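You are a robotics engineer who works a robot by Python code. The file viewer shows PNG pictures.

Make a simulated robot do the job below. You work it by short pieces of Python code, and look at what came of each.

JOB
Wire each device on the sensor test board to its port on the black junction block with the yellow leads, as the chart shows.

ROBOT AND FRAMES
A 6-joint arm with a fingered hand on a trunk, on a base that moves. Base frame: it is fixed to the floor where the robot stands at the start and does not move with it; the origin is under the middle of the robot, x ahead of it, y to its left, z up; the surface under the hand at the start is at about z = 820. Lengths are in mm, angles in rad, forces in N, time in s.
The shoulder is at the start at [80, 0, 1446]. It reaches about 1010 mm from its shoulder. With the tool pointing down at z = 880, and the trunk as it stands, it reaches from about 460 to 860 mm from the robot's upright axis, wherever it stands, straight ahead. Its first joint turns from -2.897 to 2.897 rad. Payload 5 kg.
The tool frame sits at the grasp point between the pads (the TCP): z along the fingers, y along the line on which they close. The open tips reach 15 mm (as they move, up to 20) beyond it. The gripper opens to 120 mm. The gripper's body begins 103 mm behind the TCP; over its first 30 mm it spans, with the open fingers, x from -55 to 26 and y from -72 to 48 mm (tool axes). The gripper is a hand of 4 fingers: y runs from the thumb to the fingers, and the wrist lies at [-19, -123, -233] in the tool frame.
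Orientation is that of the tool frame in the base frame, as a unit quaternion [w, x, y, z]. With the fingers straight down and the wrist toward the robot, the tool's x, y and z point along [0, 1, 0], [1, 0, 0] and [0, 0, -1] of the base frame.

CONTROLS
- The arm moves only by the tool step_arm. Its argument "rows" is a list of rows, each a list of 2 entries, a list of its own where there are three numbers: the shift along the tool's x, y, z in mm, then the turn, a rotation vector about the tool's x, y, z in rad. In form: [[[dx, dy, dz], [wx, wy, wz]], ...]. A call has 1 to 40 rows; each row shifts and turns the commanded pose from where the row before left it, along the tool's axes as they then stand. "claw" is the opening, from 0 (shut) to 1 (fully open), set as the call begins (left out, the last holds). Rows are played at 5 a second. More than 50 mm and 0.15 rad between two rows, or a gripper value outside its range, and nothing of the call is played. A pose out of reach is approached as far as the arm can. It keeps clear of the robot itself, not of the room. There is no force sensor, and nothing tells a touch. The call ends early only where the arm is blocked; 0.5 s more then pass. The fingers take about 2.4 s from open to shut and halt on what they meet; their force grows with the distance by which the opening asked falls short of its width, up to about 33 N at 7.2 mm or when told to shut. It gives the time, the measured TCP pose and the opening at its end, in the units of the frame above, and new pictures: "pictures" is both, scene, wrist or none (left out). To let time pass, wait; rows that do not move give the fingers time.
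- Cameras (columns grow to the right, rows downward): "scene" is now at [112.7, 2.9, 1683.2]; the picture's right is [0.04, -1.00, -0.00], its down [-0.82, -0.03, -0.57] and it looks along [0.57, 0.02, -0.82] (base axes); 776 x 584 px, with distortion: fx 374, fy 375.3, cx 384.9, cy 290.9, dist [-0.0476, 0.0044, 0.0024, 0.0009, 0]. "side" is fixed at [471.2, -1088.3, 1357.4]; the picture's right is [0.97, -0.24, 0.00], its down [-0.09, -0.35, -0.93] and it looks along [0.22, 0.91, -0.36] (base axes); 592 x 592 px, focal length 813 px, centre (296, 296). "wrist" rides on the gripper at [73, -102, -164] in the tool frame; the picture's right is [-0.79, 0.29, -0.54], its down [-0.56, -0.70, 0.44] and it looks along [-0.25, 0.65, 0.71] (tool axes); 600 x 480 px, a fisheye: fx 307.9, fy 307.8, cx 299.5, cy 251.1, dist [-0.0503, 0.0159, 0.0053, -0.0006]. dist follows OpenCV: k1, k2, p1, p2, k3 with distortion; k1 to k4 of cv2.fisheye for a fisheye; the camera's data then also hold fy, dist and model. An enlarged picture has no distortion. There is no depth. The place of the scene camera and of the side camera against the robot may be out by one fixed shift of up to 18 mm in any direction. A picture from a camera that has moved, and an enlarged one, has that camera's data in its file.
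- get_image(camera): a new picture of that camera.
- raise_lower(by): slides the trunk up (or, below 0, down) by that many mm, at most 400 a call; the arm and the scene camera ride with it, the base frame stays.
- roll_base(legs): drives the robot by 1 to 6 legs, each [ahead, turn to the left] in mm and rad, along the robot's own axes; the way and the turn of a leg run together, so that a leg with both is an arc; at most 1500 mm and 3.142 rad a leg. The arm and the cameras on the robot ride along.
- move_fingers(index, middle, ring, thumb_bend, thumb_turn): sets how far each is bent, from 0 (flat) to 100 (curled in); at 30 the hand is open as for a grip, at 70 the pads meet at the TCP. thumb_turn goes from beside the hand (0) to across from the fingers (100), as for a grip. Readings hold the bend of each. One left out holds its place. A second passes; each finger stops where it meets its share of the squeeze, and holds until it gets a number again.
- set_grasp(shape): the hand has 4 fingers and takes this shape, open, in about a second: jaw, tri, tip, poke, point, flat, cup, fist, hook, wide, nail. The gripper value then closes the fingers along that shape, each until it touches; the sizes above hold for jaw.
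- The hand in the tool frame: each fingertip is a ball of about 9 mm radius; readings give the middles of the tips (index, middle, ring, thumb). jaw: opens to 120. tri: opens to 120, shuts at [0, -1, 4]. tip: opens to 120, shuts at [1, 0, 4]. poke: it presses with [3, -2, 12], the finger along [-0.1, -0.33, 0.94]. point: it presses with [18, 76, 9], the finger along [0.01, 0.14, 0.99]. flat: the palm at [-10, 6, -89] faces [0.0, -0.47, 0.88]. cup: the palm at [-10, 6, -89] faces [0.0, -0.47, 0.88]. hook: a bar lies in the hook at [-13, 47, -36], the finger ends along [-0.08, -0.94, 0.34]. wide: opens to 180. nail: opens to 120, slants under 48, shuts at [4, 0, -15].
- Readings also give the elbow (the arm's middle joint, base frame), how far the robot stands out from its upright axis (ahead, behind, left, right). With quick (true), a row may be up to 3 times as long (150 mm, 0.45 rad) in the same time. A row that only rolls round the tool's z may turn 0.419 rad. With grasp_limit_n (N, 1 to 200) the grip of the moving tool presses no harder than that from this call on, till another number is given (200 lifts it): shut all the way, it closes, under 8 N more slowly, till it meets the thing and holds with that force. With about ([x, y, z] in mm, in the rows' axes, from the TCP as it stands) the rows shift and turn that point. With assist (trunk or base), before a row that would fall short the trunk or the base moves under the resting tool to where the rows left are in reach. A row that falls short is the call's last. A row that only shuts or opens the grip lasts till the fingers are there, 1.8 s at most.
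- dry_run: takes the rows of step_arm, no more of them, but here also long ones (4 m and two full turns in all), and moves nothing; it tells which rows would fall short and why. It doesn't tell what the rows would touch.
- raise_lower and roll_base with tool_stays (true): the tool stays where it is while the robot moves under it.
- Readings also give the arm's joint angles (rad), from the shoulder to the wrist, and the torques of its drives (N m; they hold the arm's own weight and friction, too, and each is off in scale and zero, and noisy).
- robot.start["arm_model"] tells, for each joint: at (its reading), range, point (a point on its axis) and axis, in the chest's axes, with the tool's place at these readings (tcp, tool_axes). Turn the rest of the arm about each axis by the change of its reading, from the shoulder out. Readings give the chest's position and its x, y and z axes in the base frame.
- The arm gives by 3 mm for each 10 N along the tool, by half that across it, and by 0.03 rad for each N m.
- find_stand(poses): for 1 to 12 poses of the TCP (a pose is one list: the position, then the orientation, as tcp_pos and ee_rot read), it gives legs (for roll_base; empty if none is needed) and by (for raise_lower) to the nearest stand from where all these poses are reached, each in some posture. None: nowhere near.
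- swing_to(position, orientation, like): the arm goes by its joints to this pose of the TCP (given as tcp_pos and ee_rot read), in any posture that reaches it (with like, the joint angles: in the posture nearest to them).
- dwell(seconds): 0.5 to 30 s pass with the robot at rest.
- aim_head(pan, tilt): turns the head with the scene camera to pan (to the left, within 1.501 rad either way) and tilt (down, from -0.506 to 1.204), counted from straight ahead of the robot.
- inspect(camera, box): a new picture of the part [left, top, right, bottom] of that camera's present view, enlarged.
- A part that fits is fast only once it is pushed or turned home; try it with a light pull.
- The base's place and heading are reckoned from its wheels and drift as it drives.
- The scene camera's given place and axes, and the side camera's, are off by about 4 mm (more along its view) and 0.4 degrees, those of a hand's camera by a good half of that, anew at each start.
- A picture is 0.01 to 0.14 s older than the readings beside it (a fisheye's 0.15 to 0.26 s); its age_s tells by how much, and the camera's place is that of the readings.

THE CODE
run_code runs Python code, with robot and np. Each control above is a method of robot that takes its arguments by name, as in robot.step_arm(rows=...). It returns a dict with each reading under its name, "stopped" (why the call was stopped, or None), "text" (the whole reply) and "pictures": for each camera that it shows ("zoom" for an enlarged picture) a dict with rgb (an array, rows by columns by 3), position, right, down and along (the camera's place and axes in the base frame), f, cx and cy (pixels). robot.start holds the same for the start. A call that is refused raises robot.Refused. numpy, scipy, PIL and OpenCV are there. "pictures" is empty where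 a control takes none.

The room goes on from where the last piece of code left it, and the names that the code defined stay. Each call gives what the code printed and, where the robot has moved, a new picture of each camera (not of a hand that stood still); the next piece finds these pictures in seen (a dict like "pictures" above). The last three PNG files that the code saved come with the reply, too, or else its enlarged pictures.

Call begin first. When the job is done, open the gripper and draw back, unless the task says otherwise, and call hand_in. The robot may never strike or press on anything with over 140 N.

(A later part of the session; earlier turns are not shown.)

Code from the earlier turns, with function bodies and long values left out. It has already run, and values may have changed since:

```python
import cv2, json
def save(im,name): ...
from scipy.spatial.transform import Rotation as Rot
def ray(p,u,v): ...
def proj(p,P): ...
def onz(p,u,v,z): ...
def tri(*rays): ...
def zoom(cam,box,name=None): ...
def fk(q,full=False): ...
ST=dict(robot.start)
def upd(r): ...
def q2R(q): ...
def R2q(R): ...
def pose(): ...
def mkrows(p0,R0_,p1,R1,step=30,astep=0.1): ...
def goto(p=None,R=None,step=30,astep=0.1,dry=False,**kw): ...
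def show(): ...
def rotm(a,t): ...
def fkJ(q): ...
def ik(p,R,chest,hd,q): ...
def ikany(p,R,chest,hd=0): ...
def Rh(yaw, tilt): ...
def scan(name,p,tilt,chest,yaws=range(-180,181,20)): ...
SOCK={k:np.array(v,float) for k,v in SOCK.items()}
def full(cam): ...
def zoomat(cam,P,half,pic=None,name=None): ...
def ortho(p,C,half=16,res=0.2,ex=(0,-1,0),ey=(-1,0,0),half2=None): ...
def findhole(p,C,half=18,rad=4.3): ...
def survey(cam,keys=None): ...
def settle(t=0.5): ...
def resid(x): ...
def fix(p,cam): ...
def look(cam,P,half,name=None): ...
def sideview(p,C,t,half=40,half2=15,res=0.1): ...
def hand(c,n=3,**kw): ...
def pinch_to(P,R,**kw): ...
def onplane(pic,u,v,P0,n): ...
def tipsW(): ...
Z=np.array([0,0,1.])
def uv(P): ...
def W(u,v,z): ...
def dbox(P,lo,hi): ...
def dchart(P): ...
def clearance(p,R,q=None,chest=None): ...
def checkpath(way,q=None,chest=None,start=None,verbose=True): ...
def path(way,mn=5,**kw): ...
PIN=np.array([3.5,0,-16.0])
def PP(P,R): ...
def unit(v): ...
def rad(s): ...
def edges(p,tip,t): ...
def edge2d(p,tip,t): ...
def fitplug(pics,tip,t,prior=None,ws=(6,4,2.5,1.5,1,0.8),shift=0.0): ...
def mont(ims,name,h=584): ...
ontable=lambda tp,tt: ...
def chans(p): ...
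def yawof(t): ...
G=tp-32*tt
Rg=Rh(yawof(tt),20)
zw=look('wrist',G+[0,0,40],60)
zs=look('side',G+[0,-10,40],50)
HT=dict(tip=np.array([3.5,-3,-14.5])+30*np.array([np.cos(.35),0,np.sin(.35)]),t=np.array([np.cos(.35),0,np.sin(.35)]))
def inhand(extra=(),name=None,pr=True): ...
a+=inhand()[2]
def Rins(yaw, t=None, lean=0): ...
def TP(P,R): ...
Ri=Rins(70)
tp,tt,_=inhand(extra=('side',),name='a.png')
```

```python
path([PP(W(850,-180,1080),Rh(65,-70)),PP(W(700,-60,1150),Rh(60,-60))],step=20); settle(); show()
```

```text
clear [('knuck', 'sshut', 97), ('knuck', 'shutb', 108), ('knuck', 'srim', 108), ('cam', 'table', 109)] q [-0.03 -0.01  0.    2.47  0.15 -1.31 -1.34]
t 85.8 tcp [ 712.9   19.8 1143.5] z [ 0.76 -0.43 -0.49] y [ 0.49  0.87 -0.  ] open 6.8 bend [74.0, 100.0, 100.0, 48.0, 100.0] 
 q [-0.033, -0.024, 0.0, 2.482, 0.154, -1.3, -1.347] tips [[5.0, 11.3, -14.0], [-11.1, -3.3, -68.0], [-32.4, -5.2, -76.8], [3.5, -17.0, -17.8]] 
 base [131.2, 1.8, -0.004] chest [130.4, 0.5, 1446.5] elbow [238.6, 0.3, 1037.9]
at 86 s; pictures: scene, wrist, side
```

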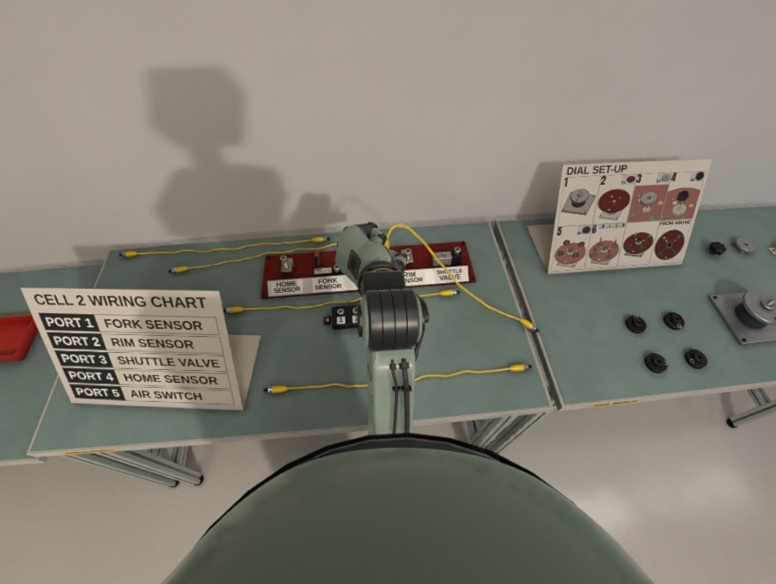

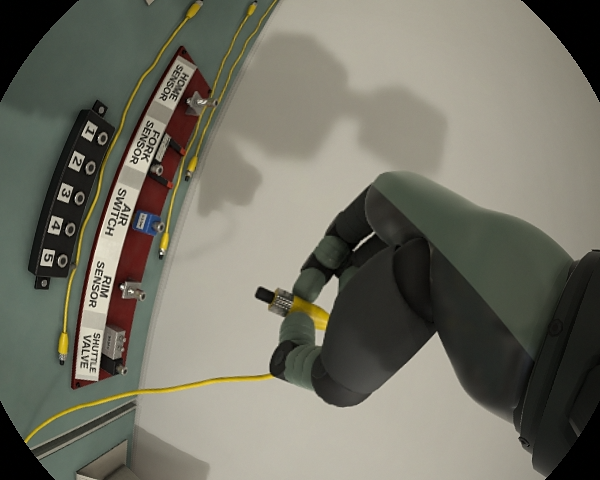

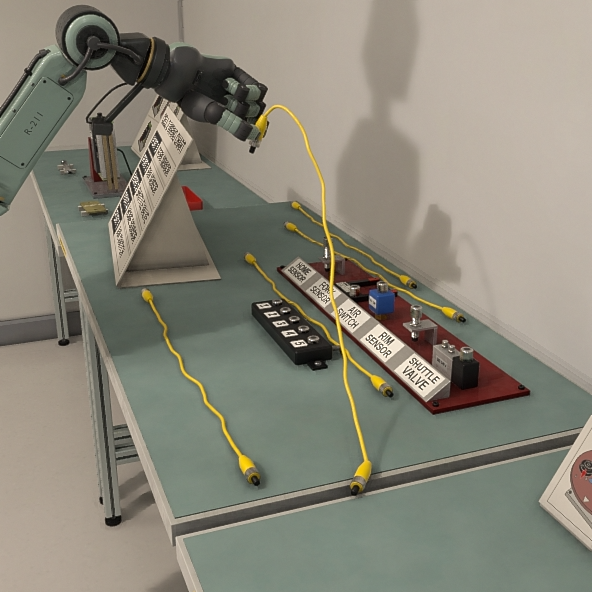

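```python
path([PP(W(710,75,1160),Rh(70,-50))],step=12); settle(); show(); inhand()
```

```text
clear [('knuck', 'chart', 145), ('palm', 'chart', 165), ('fore', 'table', 222), ('cam', 'chart', 286)] q [-0.32  0.16  0.    2.42  0.1  -1.55 -1.16]
t 89.6 tcp [ 712.1  157.5 1155.3] z [ 0.71 -0.26 -0.65] y [0.35 0.94 0.  ] open 6.8 bend [74.0, 100.0, 100.0, 48.0, 100.0] 
 q [-0.314, 0.173, 0.0, 2.416, 0.096, -1.562, -1.155] tips [[5.0, 11.3, -14.0], [-11.1, -3.3, -68.0], [-32.4, -5.2, -76.8], [3.5, -17.0, -17.8]] 
 base [131.2, 1.8, -0.004] chest [130.2, 0.5, 1446.5] elbow [312.8, 34.9, 1049.3]
inhand tip [34.77 -4.52 -7.85] tilt xz 9.5 xy -0.5 s 31.2 t [-0.48  0.17 -0.86] [50] open 6.8
at 90 s; pictures: scene, wrist, side, 271_zoom.png
```

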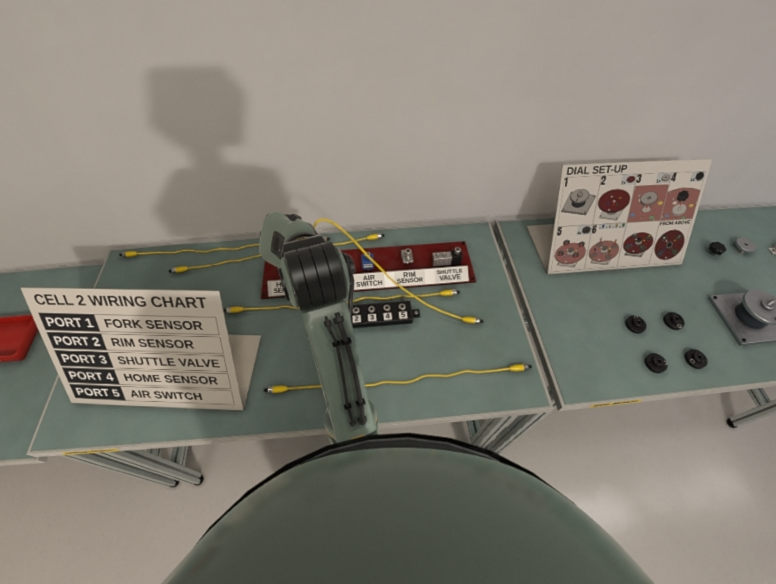

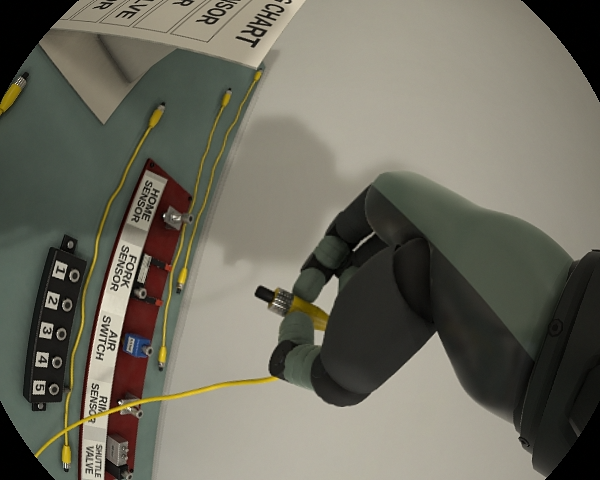

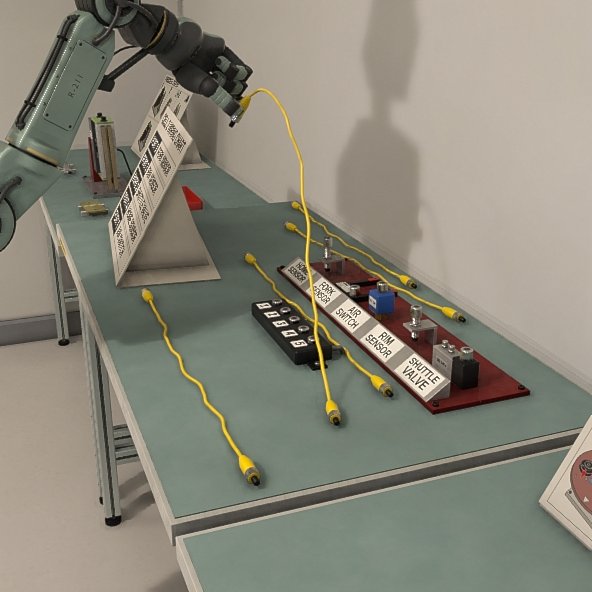

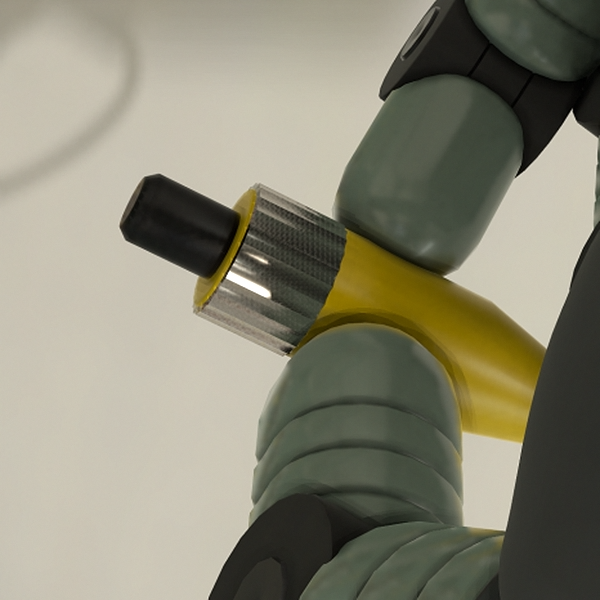

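```python
def multi(way,step=35,astep=0.13,mn=5,check=True,**kw):
    if check:
        c=checkpath(way)
        if c<mn: raise RuntimeError('clearance %.1f'%c)
    p0,Rc=pose(); rows=[]
    for p1,R1 in way:
        p1=np.array(p1,float); rows+=mkrows(p0,Rc,p1,R1,step,astep); p0,Rc=p1,R1
    for i in range(0,len(rows),40):
        r=upd(robot.step_arm(rows=rows[i:i+40],**kw))
        if r.get('stopped'): raise RuntimeError(r['stopped'])
Ri=Rins(70,lean=3)
multi([PP(W(880,-10,1150),Rh(70,-55)),PP(W(920,-170,1110),Rh(70,-65)),TP(SOCK['shut']+[0,0,90],Ri),TP(SOCK['shut']+[0,0,12],Ri)],claw=0.0,grasp_limit_n=22); settle(); show()
tp,tt,_=inhand(extra=('side',),name='a.png'); print(tp-SOCK['shut'])
```

```text
IK FAIL toward [ 958.32 -171.69  925.38] 1.0 [ 0.4   0.43  0.    1.04  1.43 -0.71 -2.96]
Traceback (most recent call last):
  File "code26", line 13, in <module>
    multi([PP(W(880,-10,1150),Rh(70,-55)),PP(W(920,-170,1110),Rh(70,-65)),TP(SOCK['shut']+[0,0,90],Ri),TP(SOCK['shut']+[0,0,12],Ri)],claw=0.0,grasp_limit_n=22); settle(); show()
    ~~~~~^^^^^^^^^^^^^^^^^^^^^^^^^^^^^^^^^^^^^^^^^^^^^^^^^^^^^^^^^^^^^^^^^^^^^^^^^^^^^^^^^^^^^^^^^^^^^^^^^^^^^^^^^^^^^^^^^^^^^^^^^^^^^^^^^^^^^^^^^^^^^^^^^^^^^^
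  File "code26", line 5, in multi
    if c<mn: raise RuntimeError('clearance %.1f'%c)
             ^^^^^^^^^^^^^^^^^^^^^^^^^^^^^^^^^^^^^^
RuntimeError: clearance -999.0
at 90 s; pictures: none, as the robot has not moved
```

```python
for k,yaws in [('shut',[40,55,70,90]),('rim',[45,60,80]),('air',[40,55,70]),('fork',[35,50]),('home',[60,80,100]),('5',[40,50,60]),('1',[40,50,60])]:
    for cz in [1446,1330,1230]:
        s=''
        for y in yaws:
            R=Rh(y,-77); p=SOCK[k]+[0,0,20]-R@PIN
            q,o=clearance(p,R,np.array([0.2,0.3,0,1.4,0.7,-0.8,-2]),(130.3,0.5,cz))
            s+= f' | y{y} '+('none' if q is None else f'q5 {q[4]:.2f} q6 {q[5]:.2f} q7 {q[6]:.2f} c{o[0][0]:.0f}{o[0][1][:3]}/{o[0][2]}')
        print(k,cz,s)
```

```text
shut 1446  | y40 q5 0.69 q6 0.05 q7 -2.12 c23cam/table | y55 none | y70 none | y90 none
shut 1330  | y40 q5 -0.11 q6 -0.33 q7 -1.33 c23cam/table | y55 q5 0.82 q6 -0.48 q7 -2.26 c23cam/table | y70 q5 1.19 q6 -0.77 q7 -2.65 c23knu/shutb | y90 q5 1.38 q6 -1.17 q7 -2.95 c23knu/shutb
shut 1230  | y40 q5 -0.06 q6 -0.61 q7 -1.38 c22for/table | y55 q5 0.55 q6 -0.69 q7 -1.94 c23cam/table | y70 q5 0.97 q6 -0.90 q7 -2.32 c23knu/shutb | y90 q5 1.27 q6 -1.24 q7 -2.64 c23knu/shutb
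rim 1446  | y45 q5 -1.32 q6 -0.19 q7 -0.08 c7cam/block | y60 q5 1.31 q6 -0.21 q7 -2.77 c7cam/block | y80 none
rim 1330  | y45 q5 -0.44 q6 -0.43 q7 -1.00 c7cam/block | y60 q5 0.49 q6 -0.45 q7 -1.91 c7cam/block | y80 q5 1.12 q6 -0.80 q7 -2.55 c30knu/srim
rim 1230  | y45 q5 -0.28 q6 -0.69 q7 -1.18 c7cam/block | y60 q5 0.32 q6 -0.71 q7 -1.72 c7cam/block | y80 q5 0.92 q6 -0.95 q7 -2.24 c24for/table
air 1446  | y40 q5 -1.50 q6 -0.53 q7 0.16 c6cam/block | y55 q5 -1.22 q6 -0.17 q7 -0.18 c6cam/block | y70 q5 1.30 q6 -0.24 q7 -2.77 c6cam/block
air 1330  | y40 q5 -0.98 q6 -0.65 q7 -0.46 c6cam/block | y55 q5 -0.38 q6 -0.43 q7 -1.05 c6cam/block | y70 q5 0.53 q6 -0.47 q7 -1.96 c6cam/block
air 1230  | y40 q5 -0.75 q6 -0.83 q7 -0.76 c6cam/block | y55 q5 -0.25 q6 -0.70 q7 -1.21 c6cam/block | y70 q5 0.35 q6 -0.72 q7 -1.75 c6cam/block
fork 1446  | y35 q5 -1.70 q6 -0.81 q7 0.51 c-5cam/table | y50 q5 -1.73 q6 -0.47 q7 0.41 c-5cam/table
fork 1330  | y35 q5 -1.29 q6 -0.84 q7 -0.08 c-5cam/table | y50 q5 -1.03 q6 -0.54 q7 -0.38 c-5cam/table
fork 1230  | y35 q5 -1.08 q6 -0.95 q7 -0.42 c-5cam/table | y50 q5 -0.73 q6 -0.73 q7 -0.75 c-5cam/table
home 1446  | y60 q5 -1.51 q6 -0.46 q7 0.17 c-14pal/chart | y80 q5 0.49 q6 -0.06 q7 -1.92 c30knu/shome | y100 q5 1.46 q6 -0.54 q7 -2.99 c18cam/block
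home 1330  | y60 q5 -0.92 q6 -0.60 q7 -0.52 c-14pal/chart | y80 q5 0.08 q6 -0.41 q7 -1.51 c30knu/shome | y100 q5 0.97 q6 -0.67 q7 -2.39 c18cam/block
home 1230  | y60 q5 -0.68 q6 -0.79 q7 -0.82 c-14pal/chart | y80 q5 0.05 q6 -0.68 q7 -1.48 c26for/table | y100 q5 0.75 q6 -0.84 q7 -2.09 c18cam/block
5 1446  | y40 q5 -1.51 q6 -0.39 q7 0.14 c-7cam/table | y50 none | y60 q5 1.49 q6 -0.20 q7 -2.96 c-7cam/table
5 1330  | y40 q5 -0.85 q6 -0.53 q7 -0.59 c-7cam/table | y50 q5 -0.28 q6 -0.37 q7 -1.15 c-7cam/table | y60 q5 0.52 q6 -0.41 q7 -1.96 c-7cam/table
5 1230  | y40 q5 -0.58 q6 -0.76 q7 -0.91 c-7cam/table | y50 q5 -0.16 q6 -0.66 q7 -1.29 c-7cam/table | y60 q5 0.32 q6 -0.68 q7 -1.72 c-7cam/table
1 1446  | y40 q5 -1.49 q6 -0.81 q7 0.21 c-7cam/table | y50 q5 -1.50 q6 -0.56 q7 0.17 c-7cam/table | y60 q5 -1.50 q6 -0.29 q7 0.12 c-7cam/table
1 1330  | y40 q5 -1.19 q6 -0.89 q7 -0.24 c-7cam/table | y50 q5 -1.03 q6 -0.67 q7 -0.40 c-7cam/table | y60 q5 -0.69 q6 -0.46 q7 -0.74 c-7cam/table
1 1230  | y40 q5 -1.00 q6 -1.02 q7 -0.56 c-7cam/table | y50 q5 -0.78 q6 -0.85 q7 -0.74 c-7cam/table | y60 q5 -0.45 q6 -0.71 q7 -1.03 c-7cam/table
at 90 s; pictures: none, as the robot has not moved
```

```python
w1=[PP(W(880,-10,1150),Rh(70,-55)),PP(W(915,-200,1130),Rh(70,-65))]
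multi(w1,claw=0.0,grasp_limit_n=22)
upd(robot.raise_lower(by=-130))
multi([TP(SOCK['shut']+[0,0,50],Ri),TP(SOCK['shut']+[0,0,14],Ri)]); settle(); show()
tp,tt,_=inhand(extra=('side',),name='a.png'); print(tp-SOCK['shut'])
```

```text
clear [('knuck', 'wall', 135), ('knuck', 'chart', 157), ('palm', 'chart', 167), ('palm', 'wall', 179)] q [ 0.26  0.45  0.    1.67  0.66 -1.07 -1.89]
clear [('knuck', 'sshut', 46), ('cam', 'table', 47), ('knuck', 'shutb', 50), ('palm', 'sshut', 64)] q [ 0.4   0.41  0.    1.38  1.1  -0.81 -2.52]
t 96.7 tcp [ 957.5 -170.4  926.9] z [ 0.92 -0.33 -0.22] y [0.34 0.94 0.01] open 5.0 bend [75.0, 100.0, 100.0, 48.0, 100.0] 
 q [0.403, 0.41, 0.0, 1.375, 1.114, -0.806, -2.524] tips [[5.7, 9.9, -13.7], [-11.1, -3.4, -69.2], [-33.4, -5.1, -78.0], [3.9, -17.9, -16.1]] 
 base [131.2, 1.8, -0.004] chest [131.4, 1.1, 1317.0] elbow [393.3, -75.9, 957.7]
inhand tip [34.46 -5.46 -7.93] tilt xz 7.1 xy -3.6 s 30.2 t [-0.1  -0.02 -0.99] [54, 41] open 5.0
[-1.06  0.49 13.8 ]
at 97 s; pictures: scene, wrist, side, a.png
```

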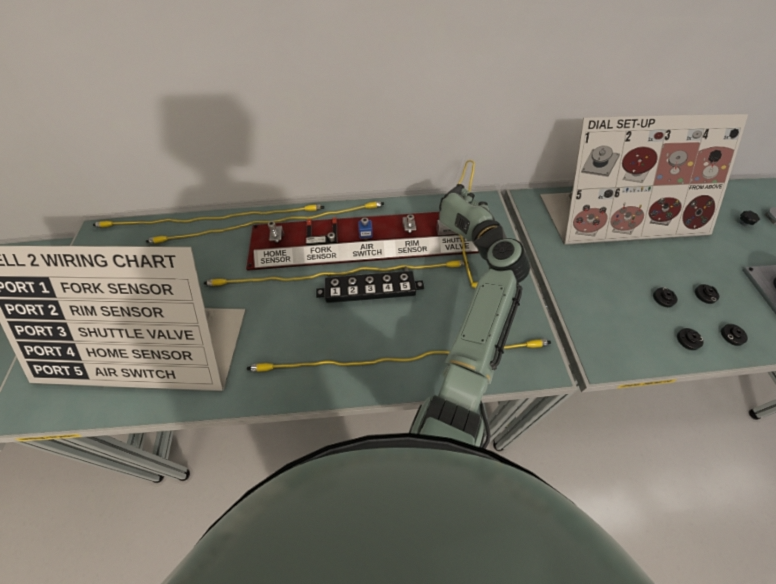

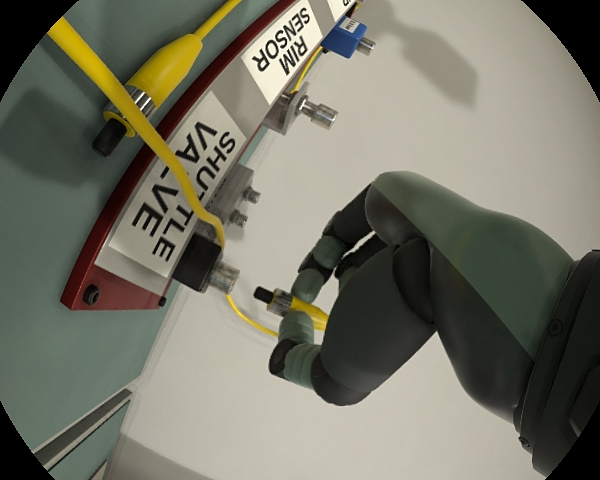

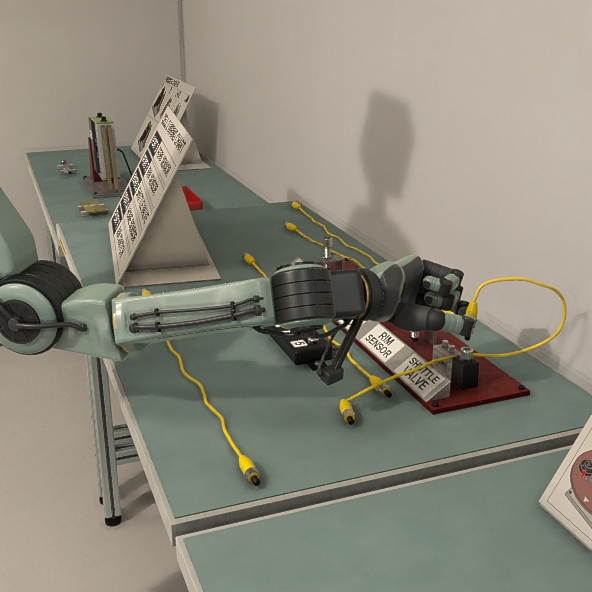

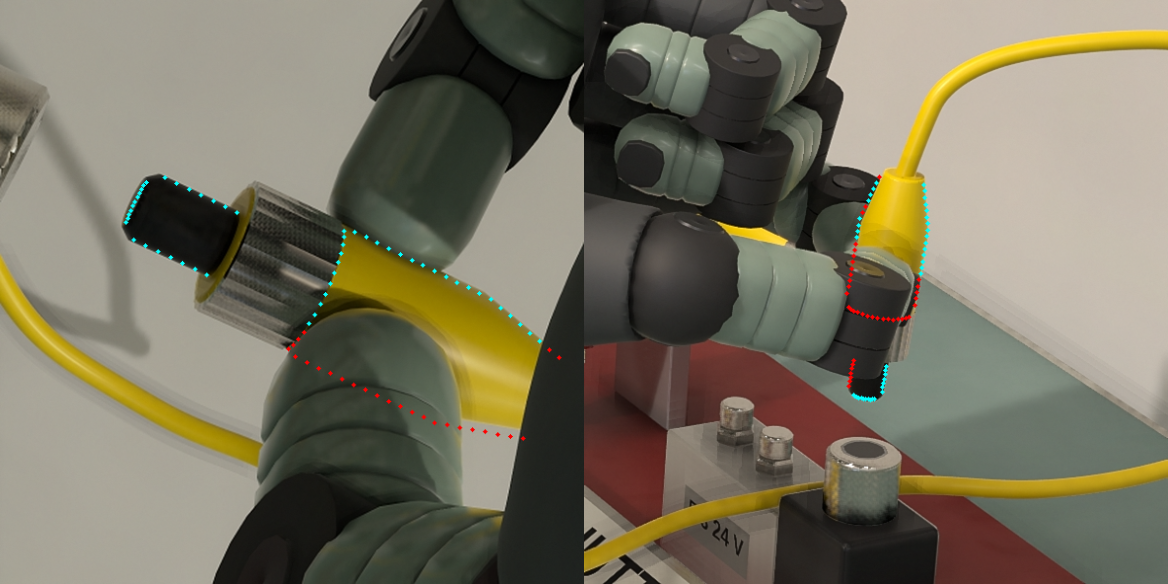

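```python
def circ(C,r,n=40): a=np.linspace(0,2*np.pi,n,endpoint=False); return np.array(C)+r*np.stack([np.cos(a),np.sin(a),0*a],1)
def overlay(k,tp,tt,cams=('wrist','side'),name='b.png'):
    ims=[]
    for cam in cams:
        z=look(cam,SOCK[k]+[0,0,8],{'wrist':40,'side':24,'scene':25}[cam]); im=z['rgb'].copy()
        for P,col in [(circ(SOCK[k],8.3),(255,0,0)),(circ(SOCK[k],4.5,20),(255,0,0)),(circ(tp,3.75,20),(0,255,255)),(np.array([SOCK[k]+[0,0,h] for h in range(-10,14,2)]),(255,0,255))]:
            for b in proj(z,P): cv2.circle(im,(int(round(b[0])),int(round(b[1]))),1,col,-1)
        ims.append(im); LAST[cam]=z
    mont(ims,name)
LAST={}
Ri=Rins(70,lean=2)
multi([TP(SOCK['shut']+[0,0,4],Ri)]); settle()
tp,tt,_=inhand(extra=('side',),name='a.png'); print(tp-SOCK['shut']); overlay('shut',tp,tt)
```

```text
clear [('cam', 'table', 21), ('knuck', 'sshut', 36), ('knuck', 'shutb', 42), ('palm', 'shutb', 55)] q [ 0.41  0.39  0.    1.32  1.28 -0.76 -2.68]
inhand tip [34.02 -5.96 -7.41] tilt xz 7.5 xy -3.0 s 29.9 t [-0.03  0.02 -1.  ] [51, 44] open 5.1
[0.77 0.7  3.45]
at 98 s; pictures: scene, wrist, side, a.png, b.png
```

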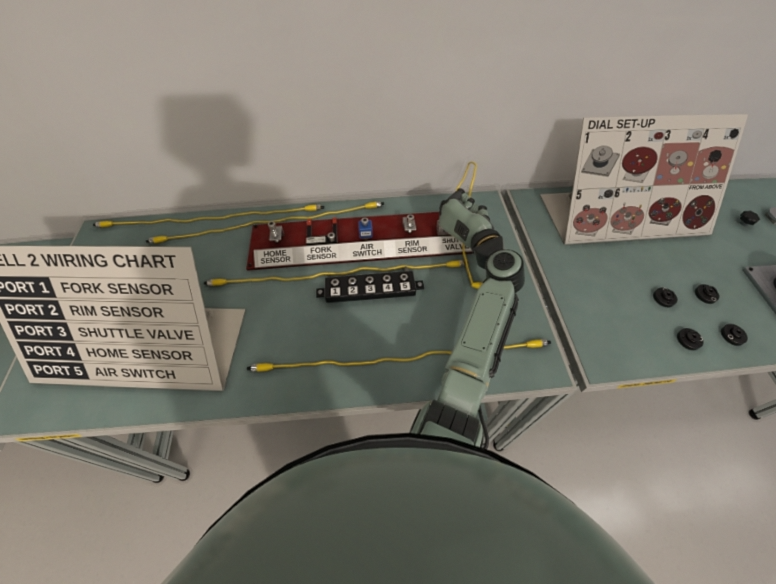

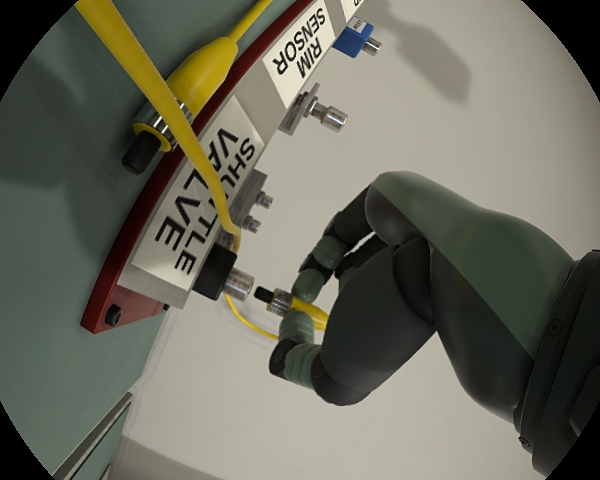

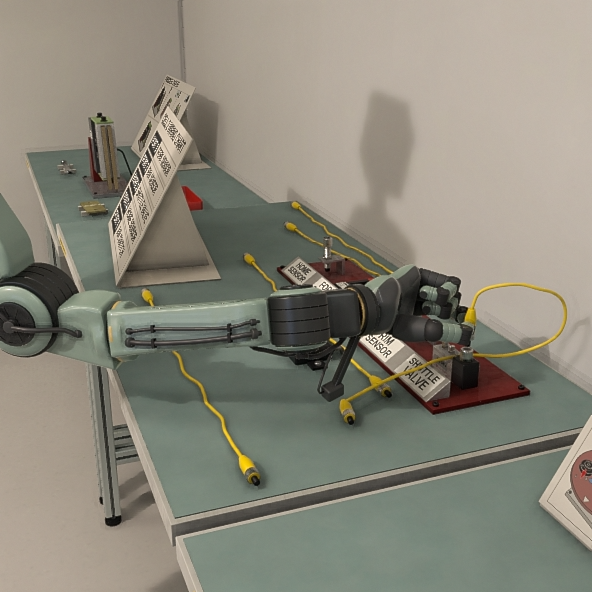

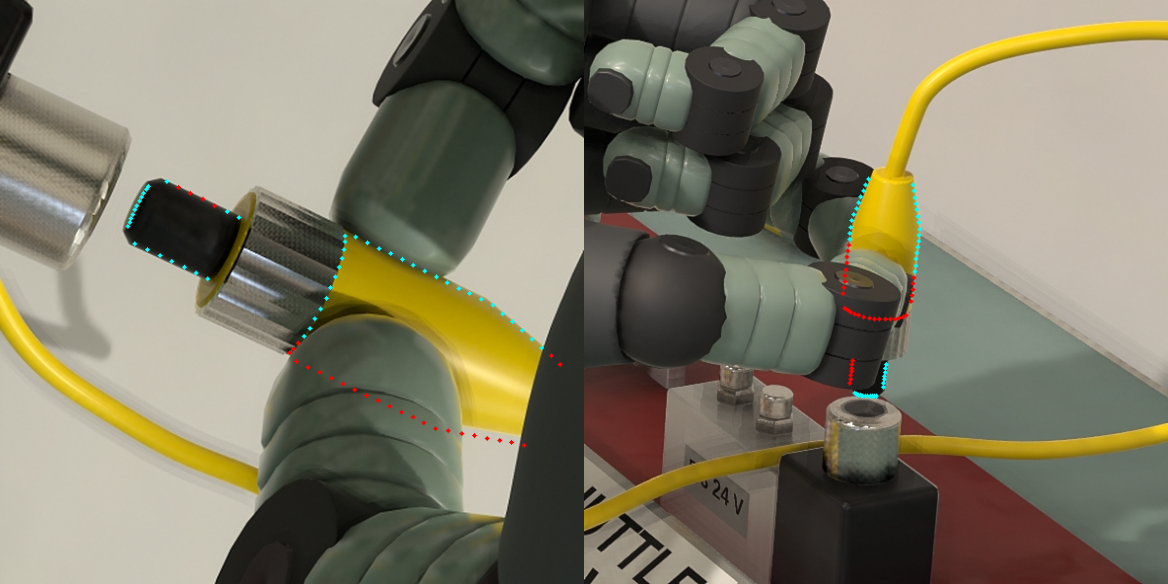

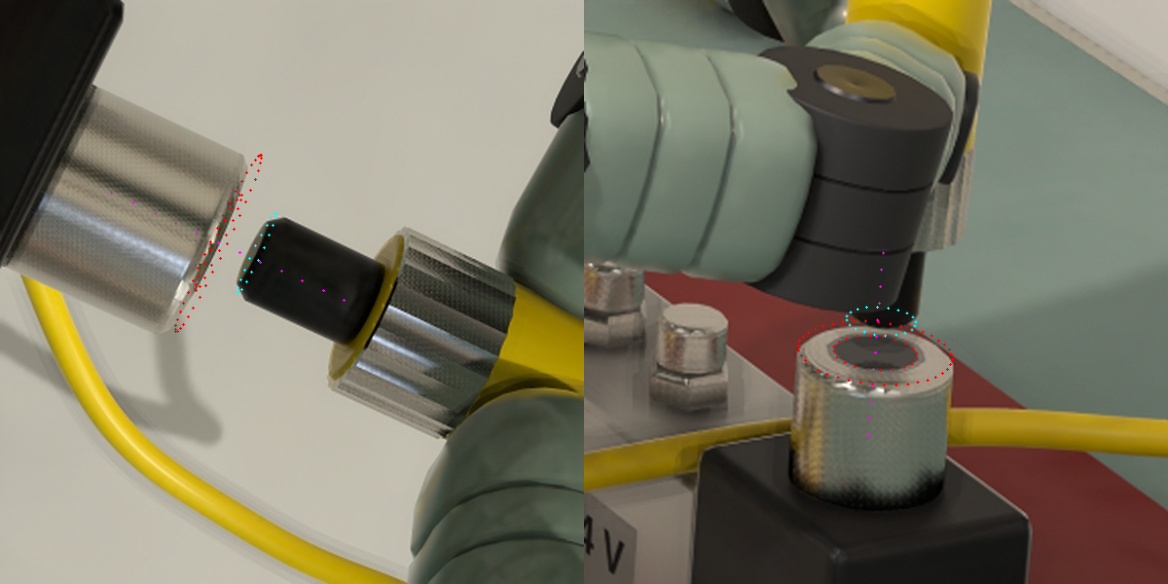

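```python
def rel(d,step=4,**kw):
    p,R=pose(); return goto(p+np.array(d,float),R,step=step,**kw)
p0=pose()[0]
rel([-0.4,-0.6,0]); rel([0,0,-8]); settle(); print(pose()[0]-p0,ST['fingertips'])
tp,tt,_=inhand(extra=('side',)); print(tp-SOCK['shut']); overlay('shut',tp,tt,name='a.png')
```

```text
[-1.8 -2.2 -6.9] [[5.2, 10.0, -13.6], [-11.1, -3.4, -69.2], [-33.4, -5.1, -78.0], [3.0, -15.9, -17.3]]
inhand tip [31.15 -5.66 -8.31] tilt xz 8.4 xy -3.3 s 27.8 t [-0.01  0.01 -1.  ] [29, 35] open 5.2
[-1.39 -1.24 -0.46]
at 100 s; pictures: scene, wrist, side, a.png
```

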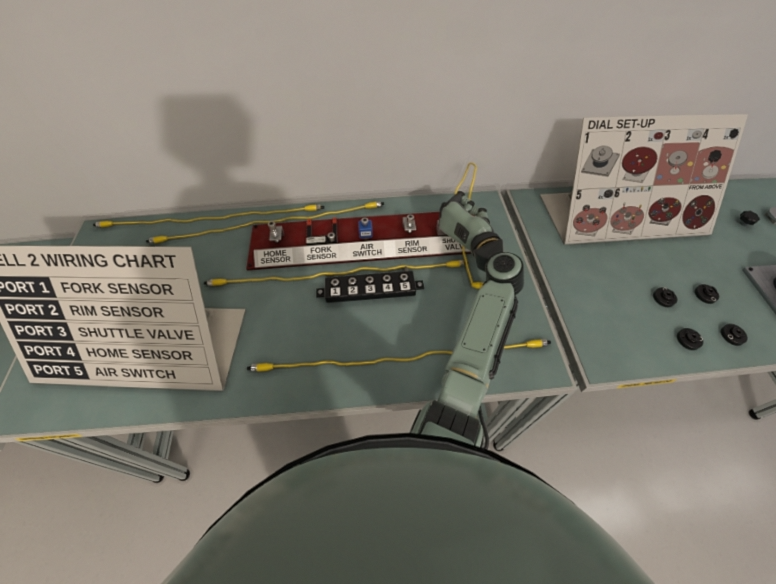

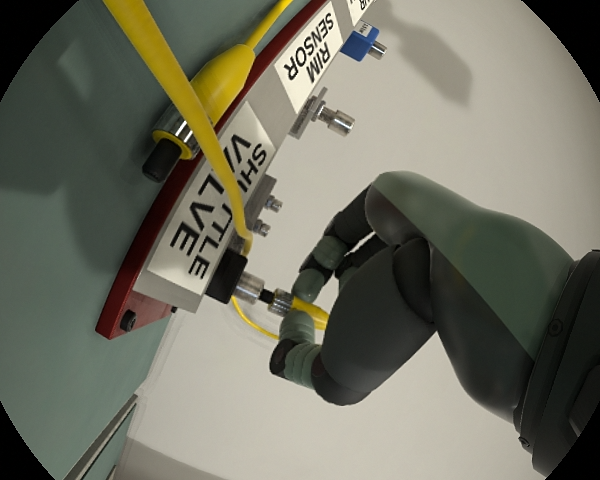

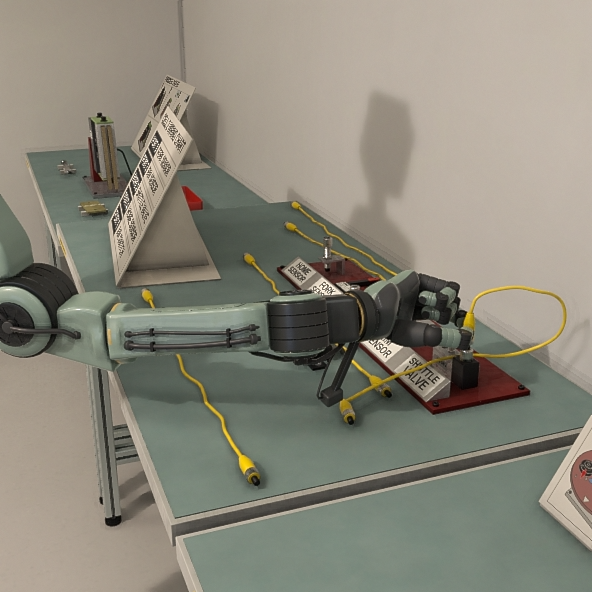

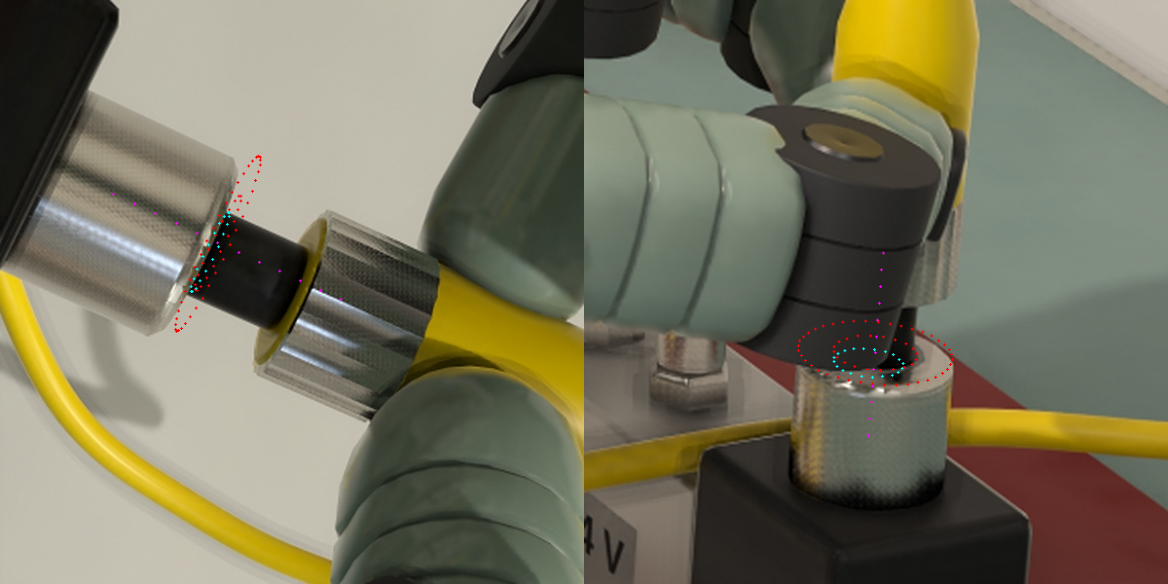

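```python
p0=pose()[0]
rel([0,0,-6],step=3); settle(); print(pose()[0]-p0,ST['fingertips'],ST['joint torques']); overlay('shut',tp,tt,name='a.png')
rel([0,0,-4],step=2); settle(); print(pose()[0]-p0,ST['fingertips'],ST['joint torques']); overlay('shut',tp,tt,name='b.png')
```

```text
[ 1.1  0.  -4. ] [[6.8, 10.5, -13.3], [-11.4, -3.2, -69.2], [-33.4, -5.1, -78.0], [3.0, -15.9, -17.3]] [0.37, 17.94, -0.61, 6.45, 0.65, 0.19, 0.35]
[-0.1  0.4 -5. ] [[6.8, 10.5, -13.3], [-11.4, -3.2, -69.2], [-33.4, -5.1, -78.0], [2.3, -16.5, -17.1]] [0.41, 14.95, -1.03, 2.52, 0.03, -0.19, 0.53]
at 102 s; pictures: scene, wrist, side, a.png, b.png
```

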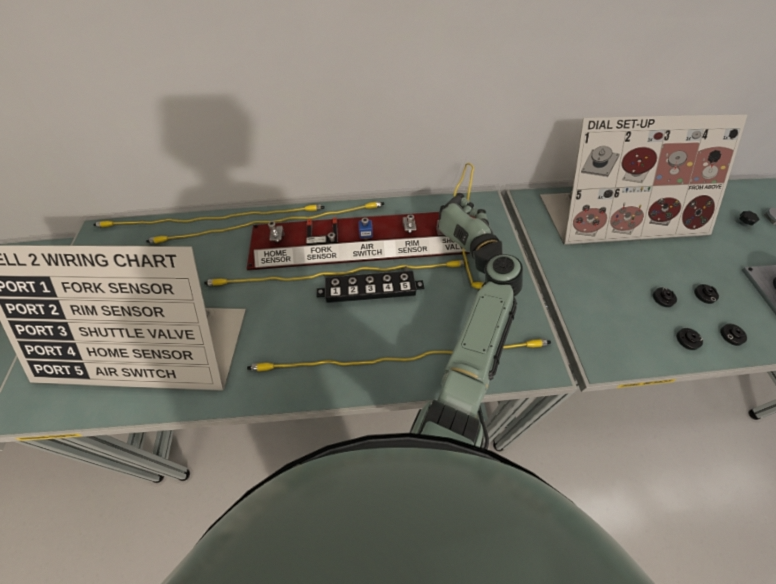

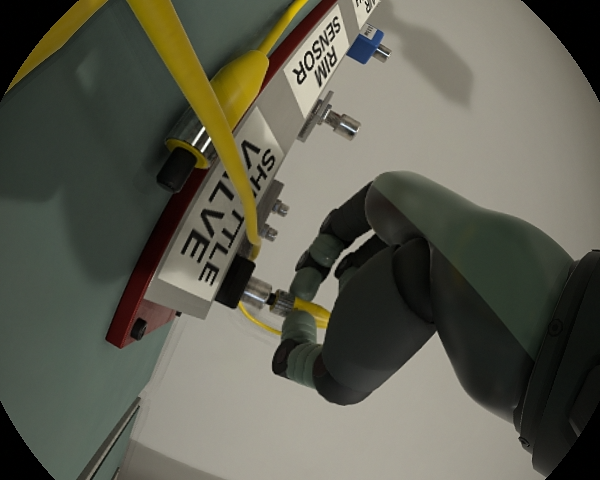

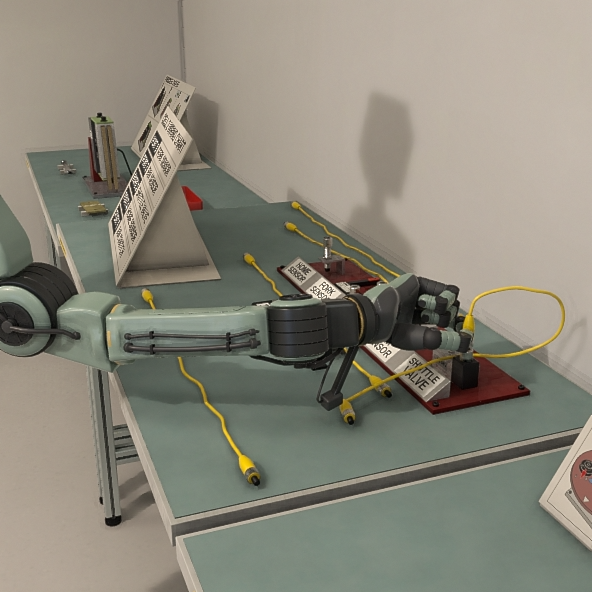

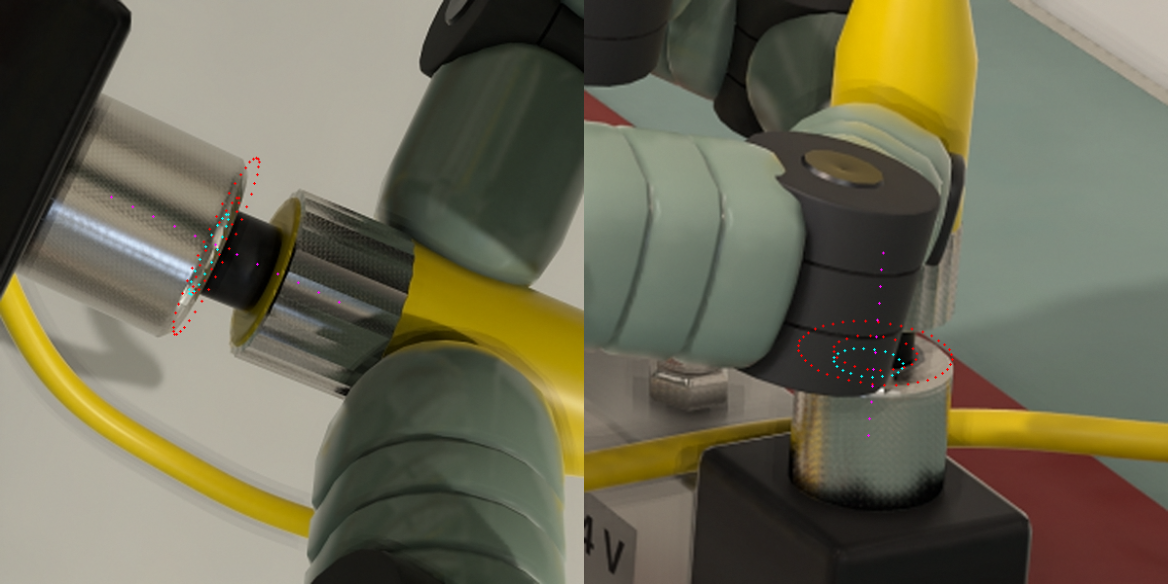

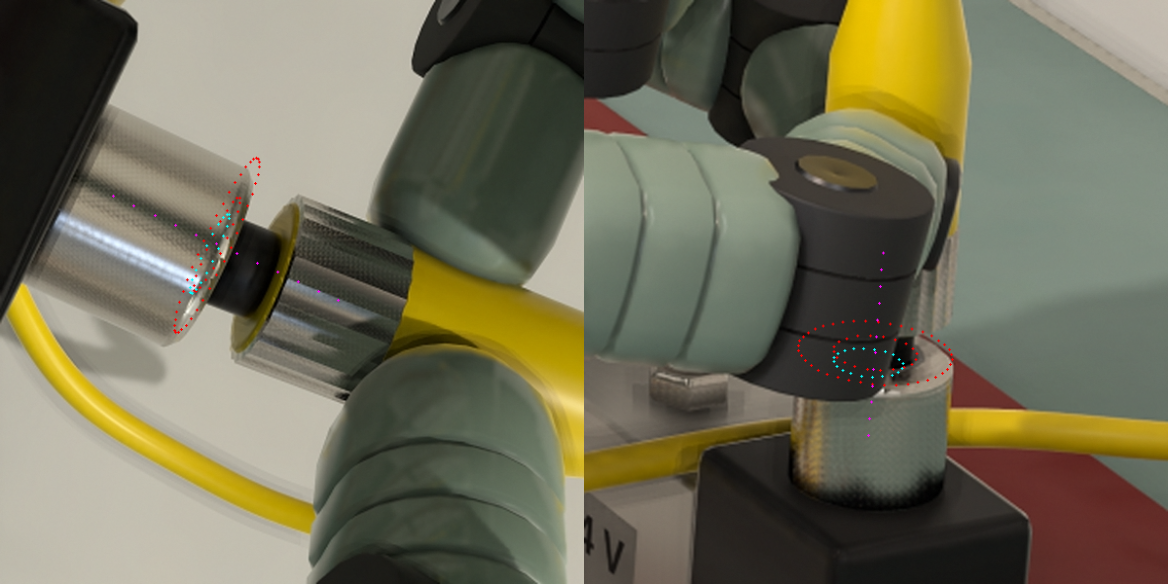

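```python
def camz():
    p,R=pose(); return p+R@np.array([76,-106,-170.])
print(camz())
rel([0,0,-4],step=2); settle(); print(pose()[0]-p0,ST['fingertips'],ST['joint torques'],camz()); overlay('shut',tp,tt,name='a.png')
rel([0,0,-4],step=2); settle(); print(pose()[0]-p0,ST['fingertips'],ST['joint torques'],camz()); overlay('shut',tp,tt,name='b.png')
```

```text
[ 750.47 -206.66  851.09]
[ 0.3 -0.3 -8.9] [[6.8, 10.5, -13.3], [-11.4, -3.2, -69.2], [-33.4, -5.1, -78.0], [3.2, -15.7, -16.2]] [0.48, 15.43, -0.41, 3.91, 0.16, -0.32, 0.45] [ 750.87 -207.36  847.19]
[ -0.6  -0.4 -10.1] [[6.8, 10.5, -13.3], [-11.4, -3.2, -69.2], [-33.4, -5.1, -78.0], [3.2, -15.7, -16.2]] [0.39, 9.96, -0.59, 0.64, -0.88, -0.53, 0.7] [ 750.12 -207.46  845.44]
at 105 s; pictures: scene, wrist, side, a.png, b.png
```

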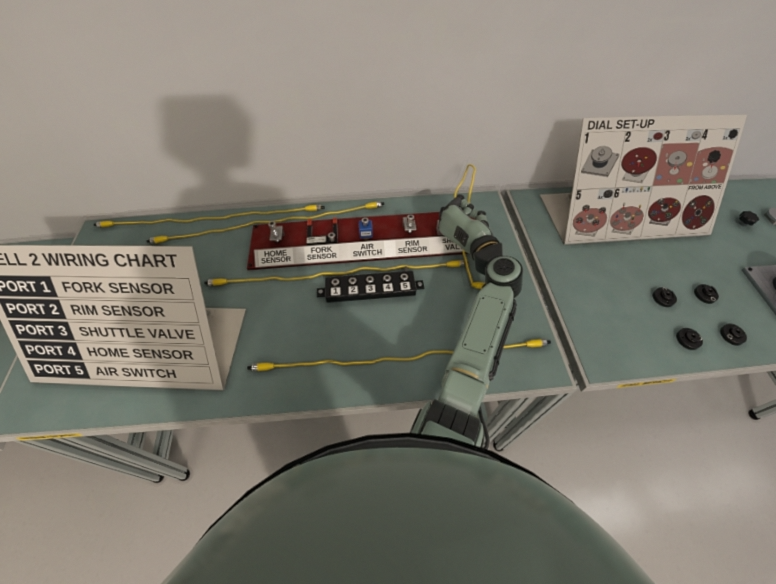

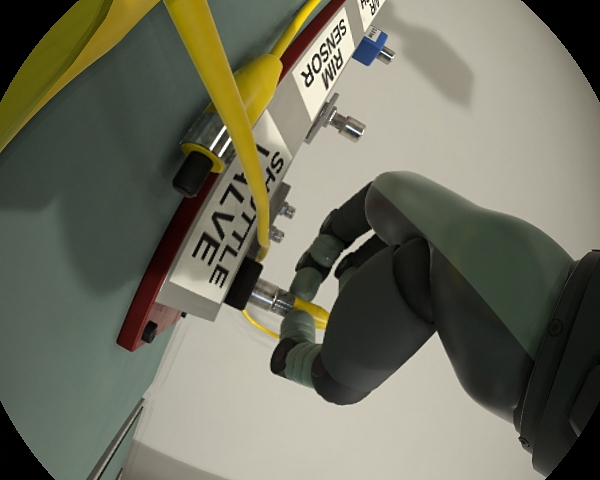

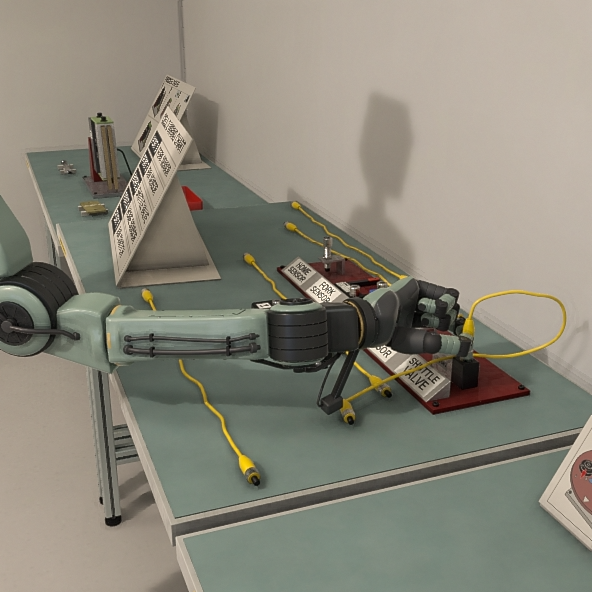

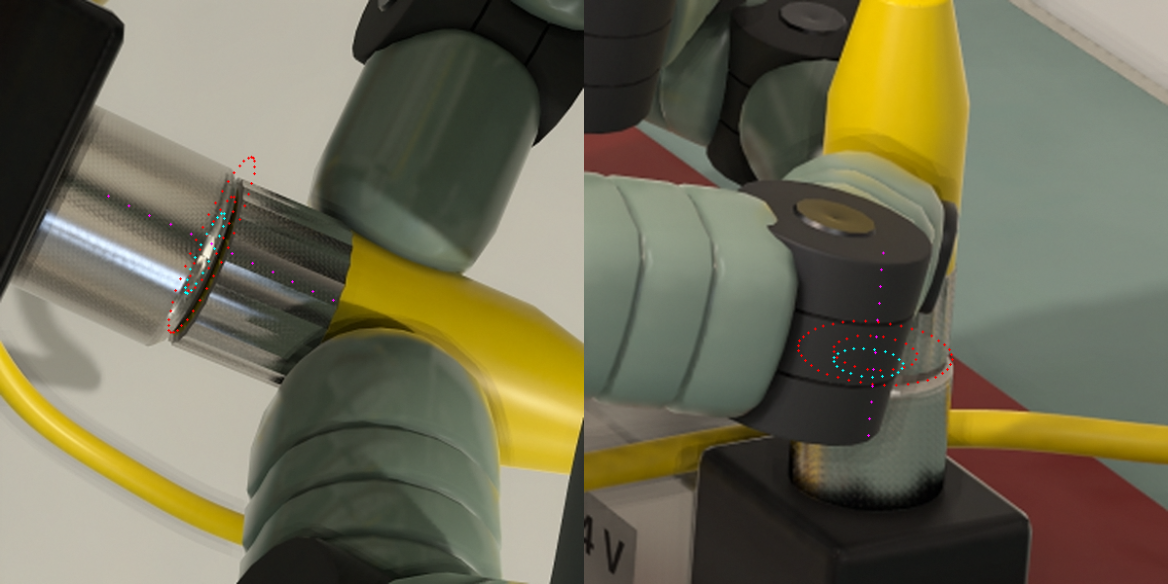

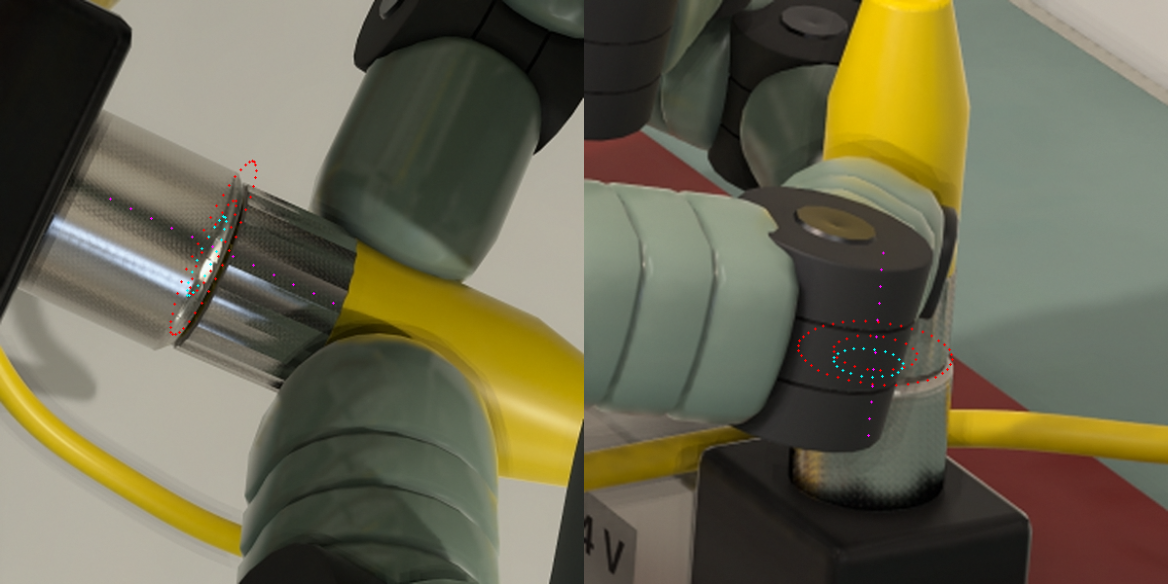

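```python
for d in (7,3):
    rel([0,0,d],step=3); settle(); print(pose()[0]-p0,ST['fingertips'],ST['joint torques'])
overlay('shut',tp,tt,name='a.png')
```

```text
[ 0.1 -0.9 -9.8] [[6.8, 10.5, -13.3], [-11.4, -3.2, -69.2], [-33.4, -5.1, -78.0], [5.1, -16.0, -16.8]] [-1.37, 17.88, -1.15, 5.27, 0.71, -0.26, 0.4]
[-0.1 -0.8 -9.3] [[6.8, 10.5, -13.3], [-11.4, -3.2, -69.2], [-33.4, -5.1, -78.0], [5.1, -16.0, -16.8]] [-1.59, 19.97, -0.61, 7.61, 1.54, -0.08, 0.3]
at 107 s; pictures: scene, wrist, side, a.png
```

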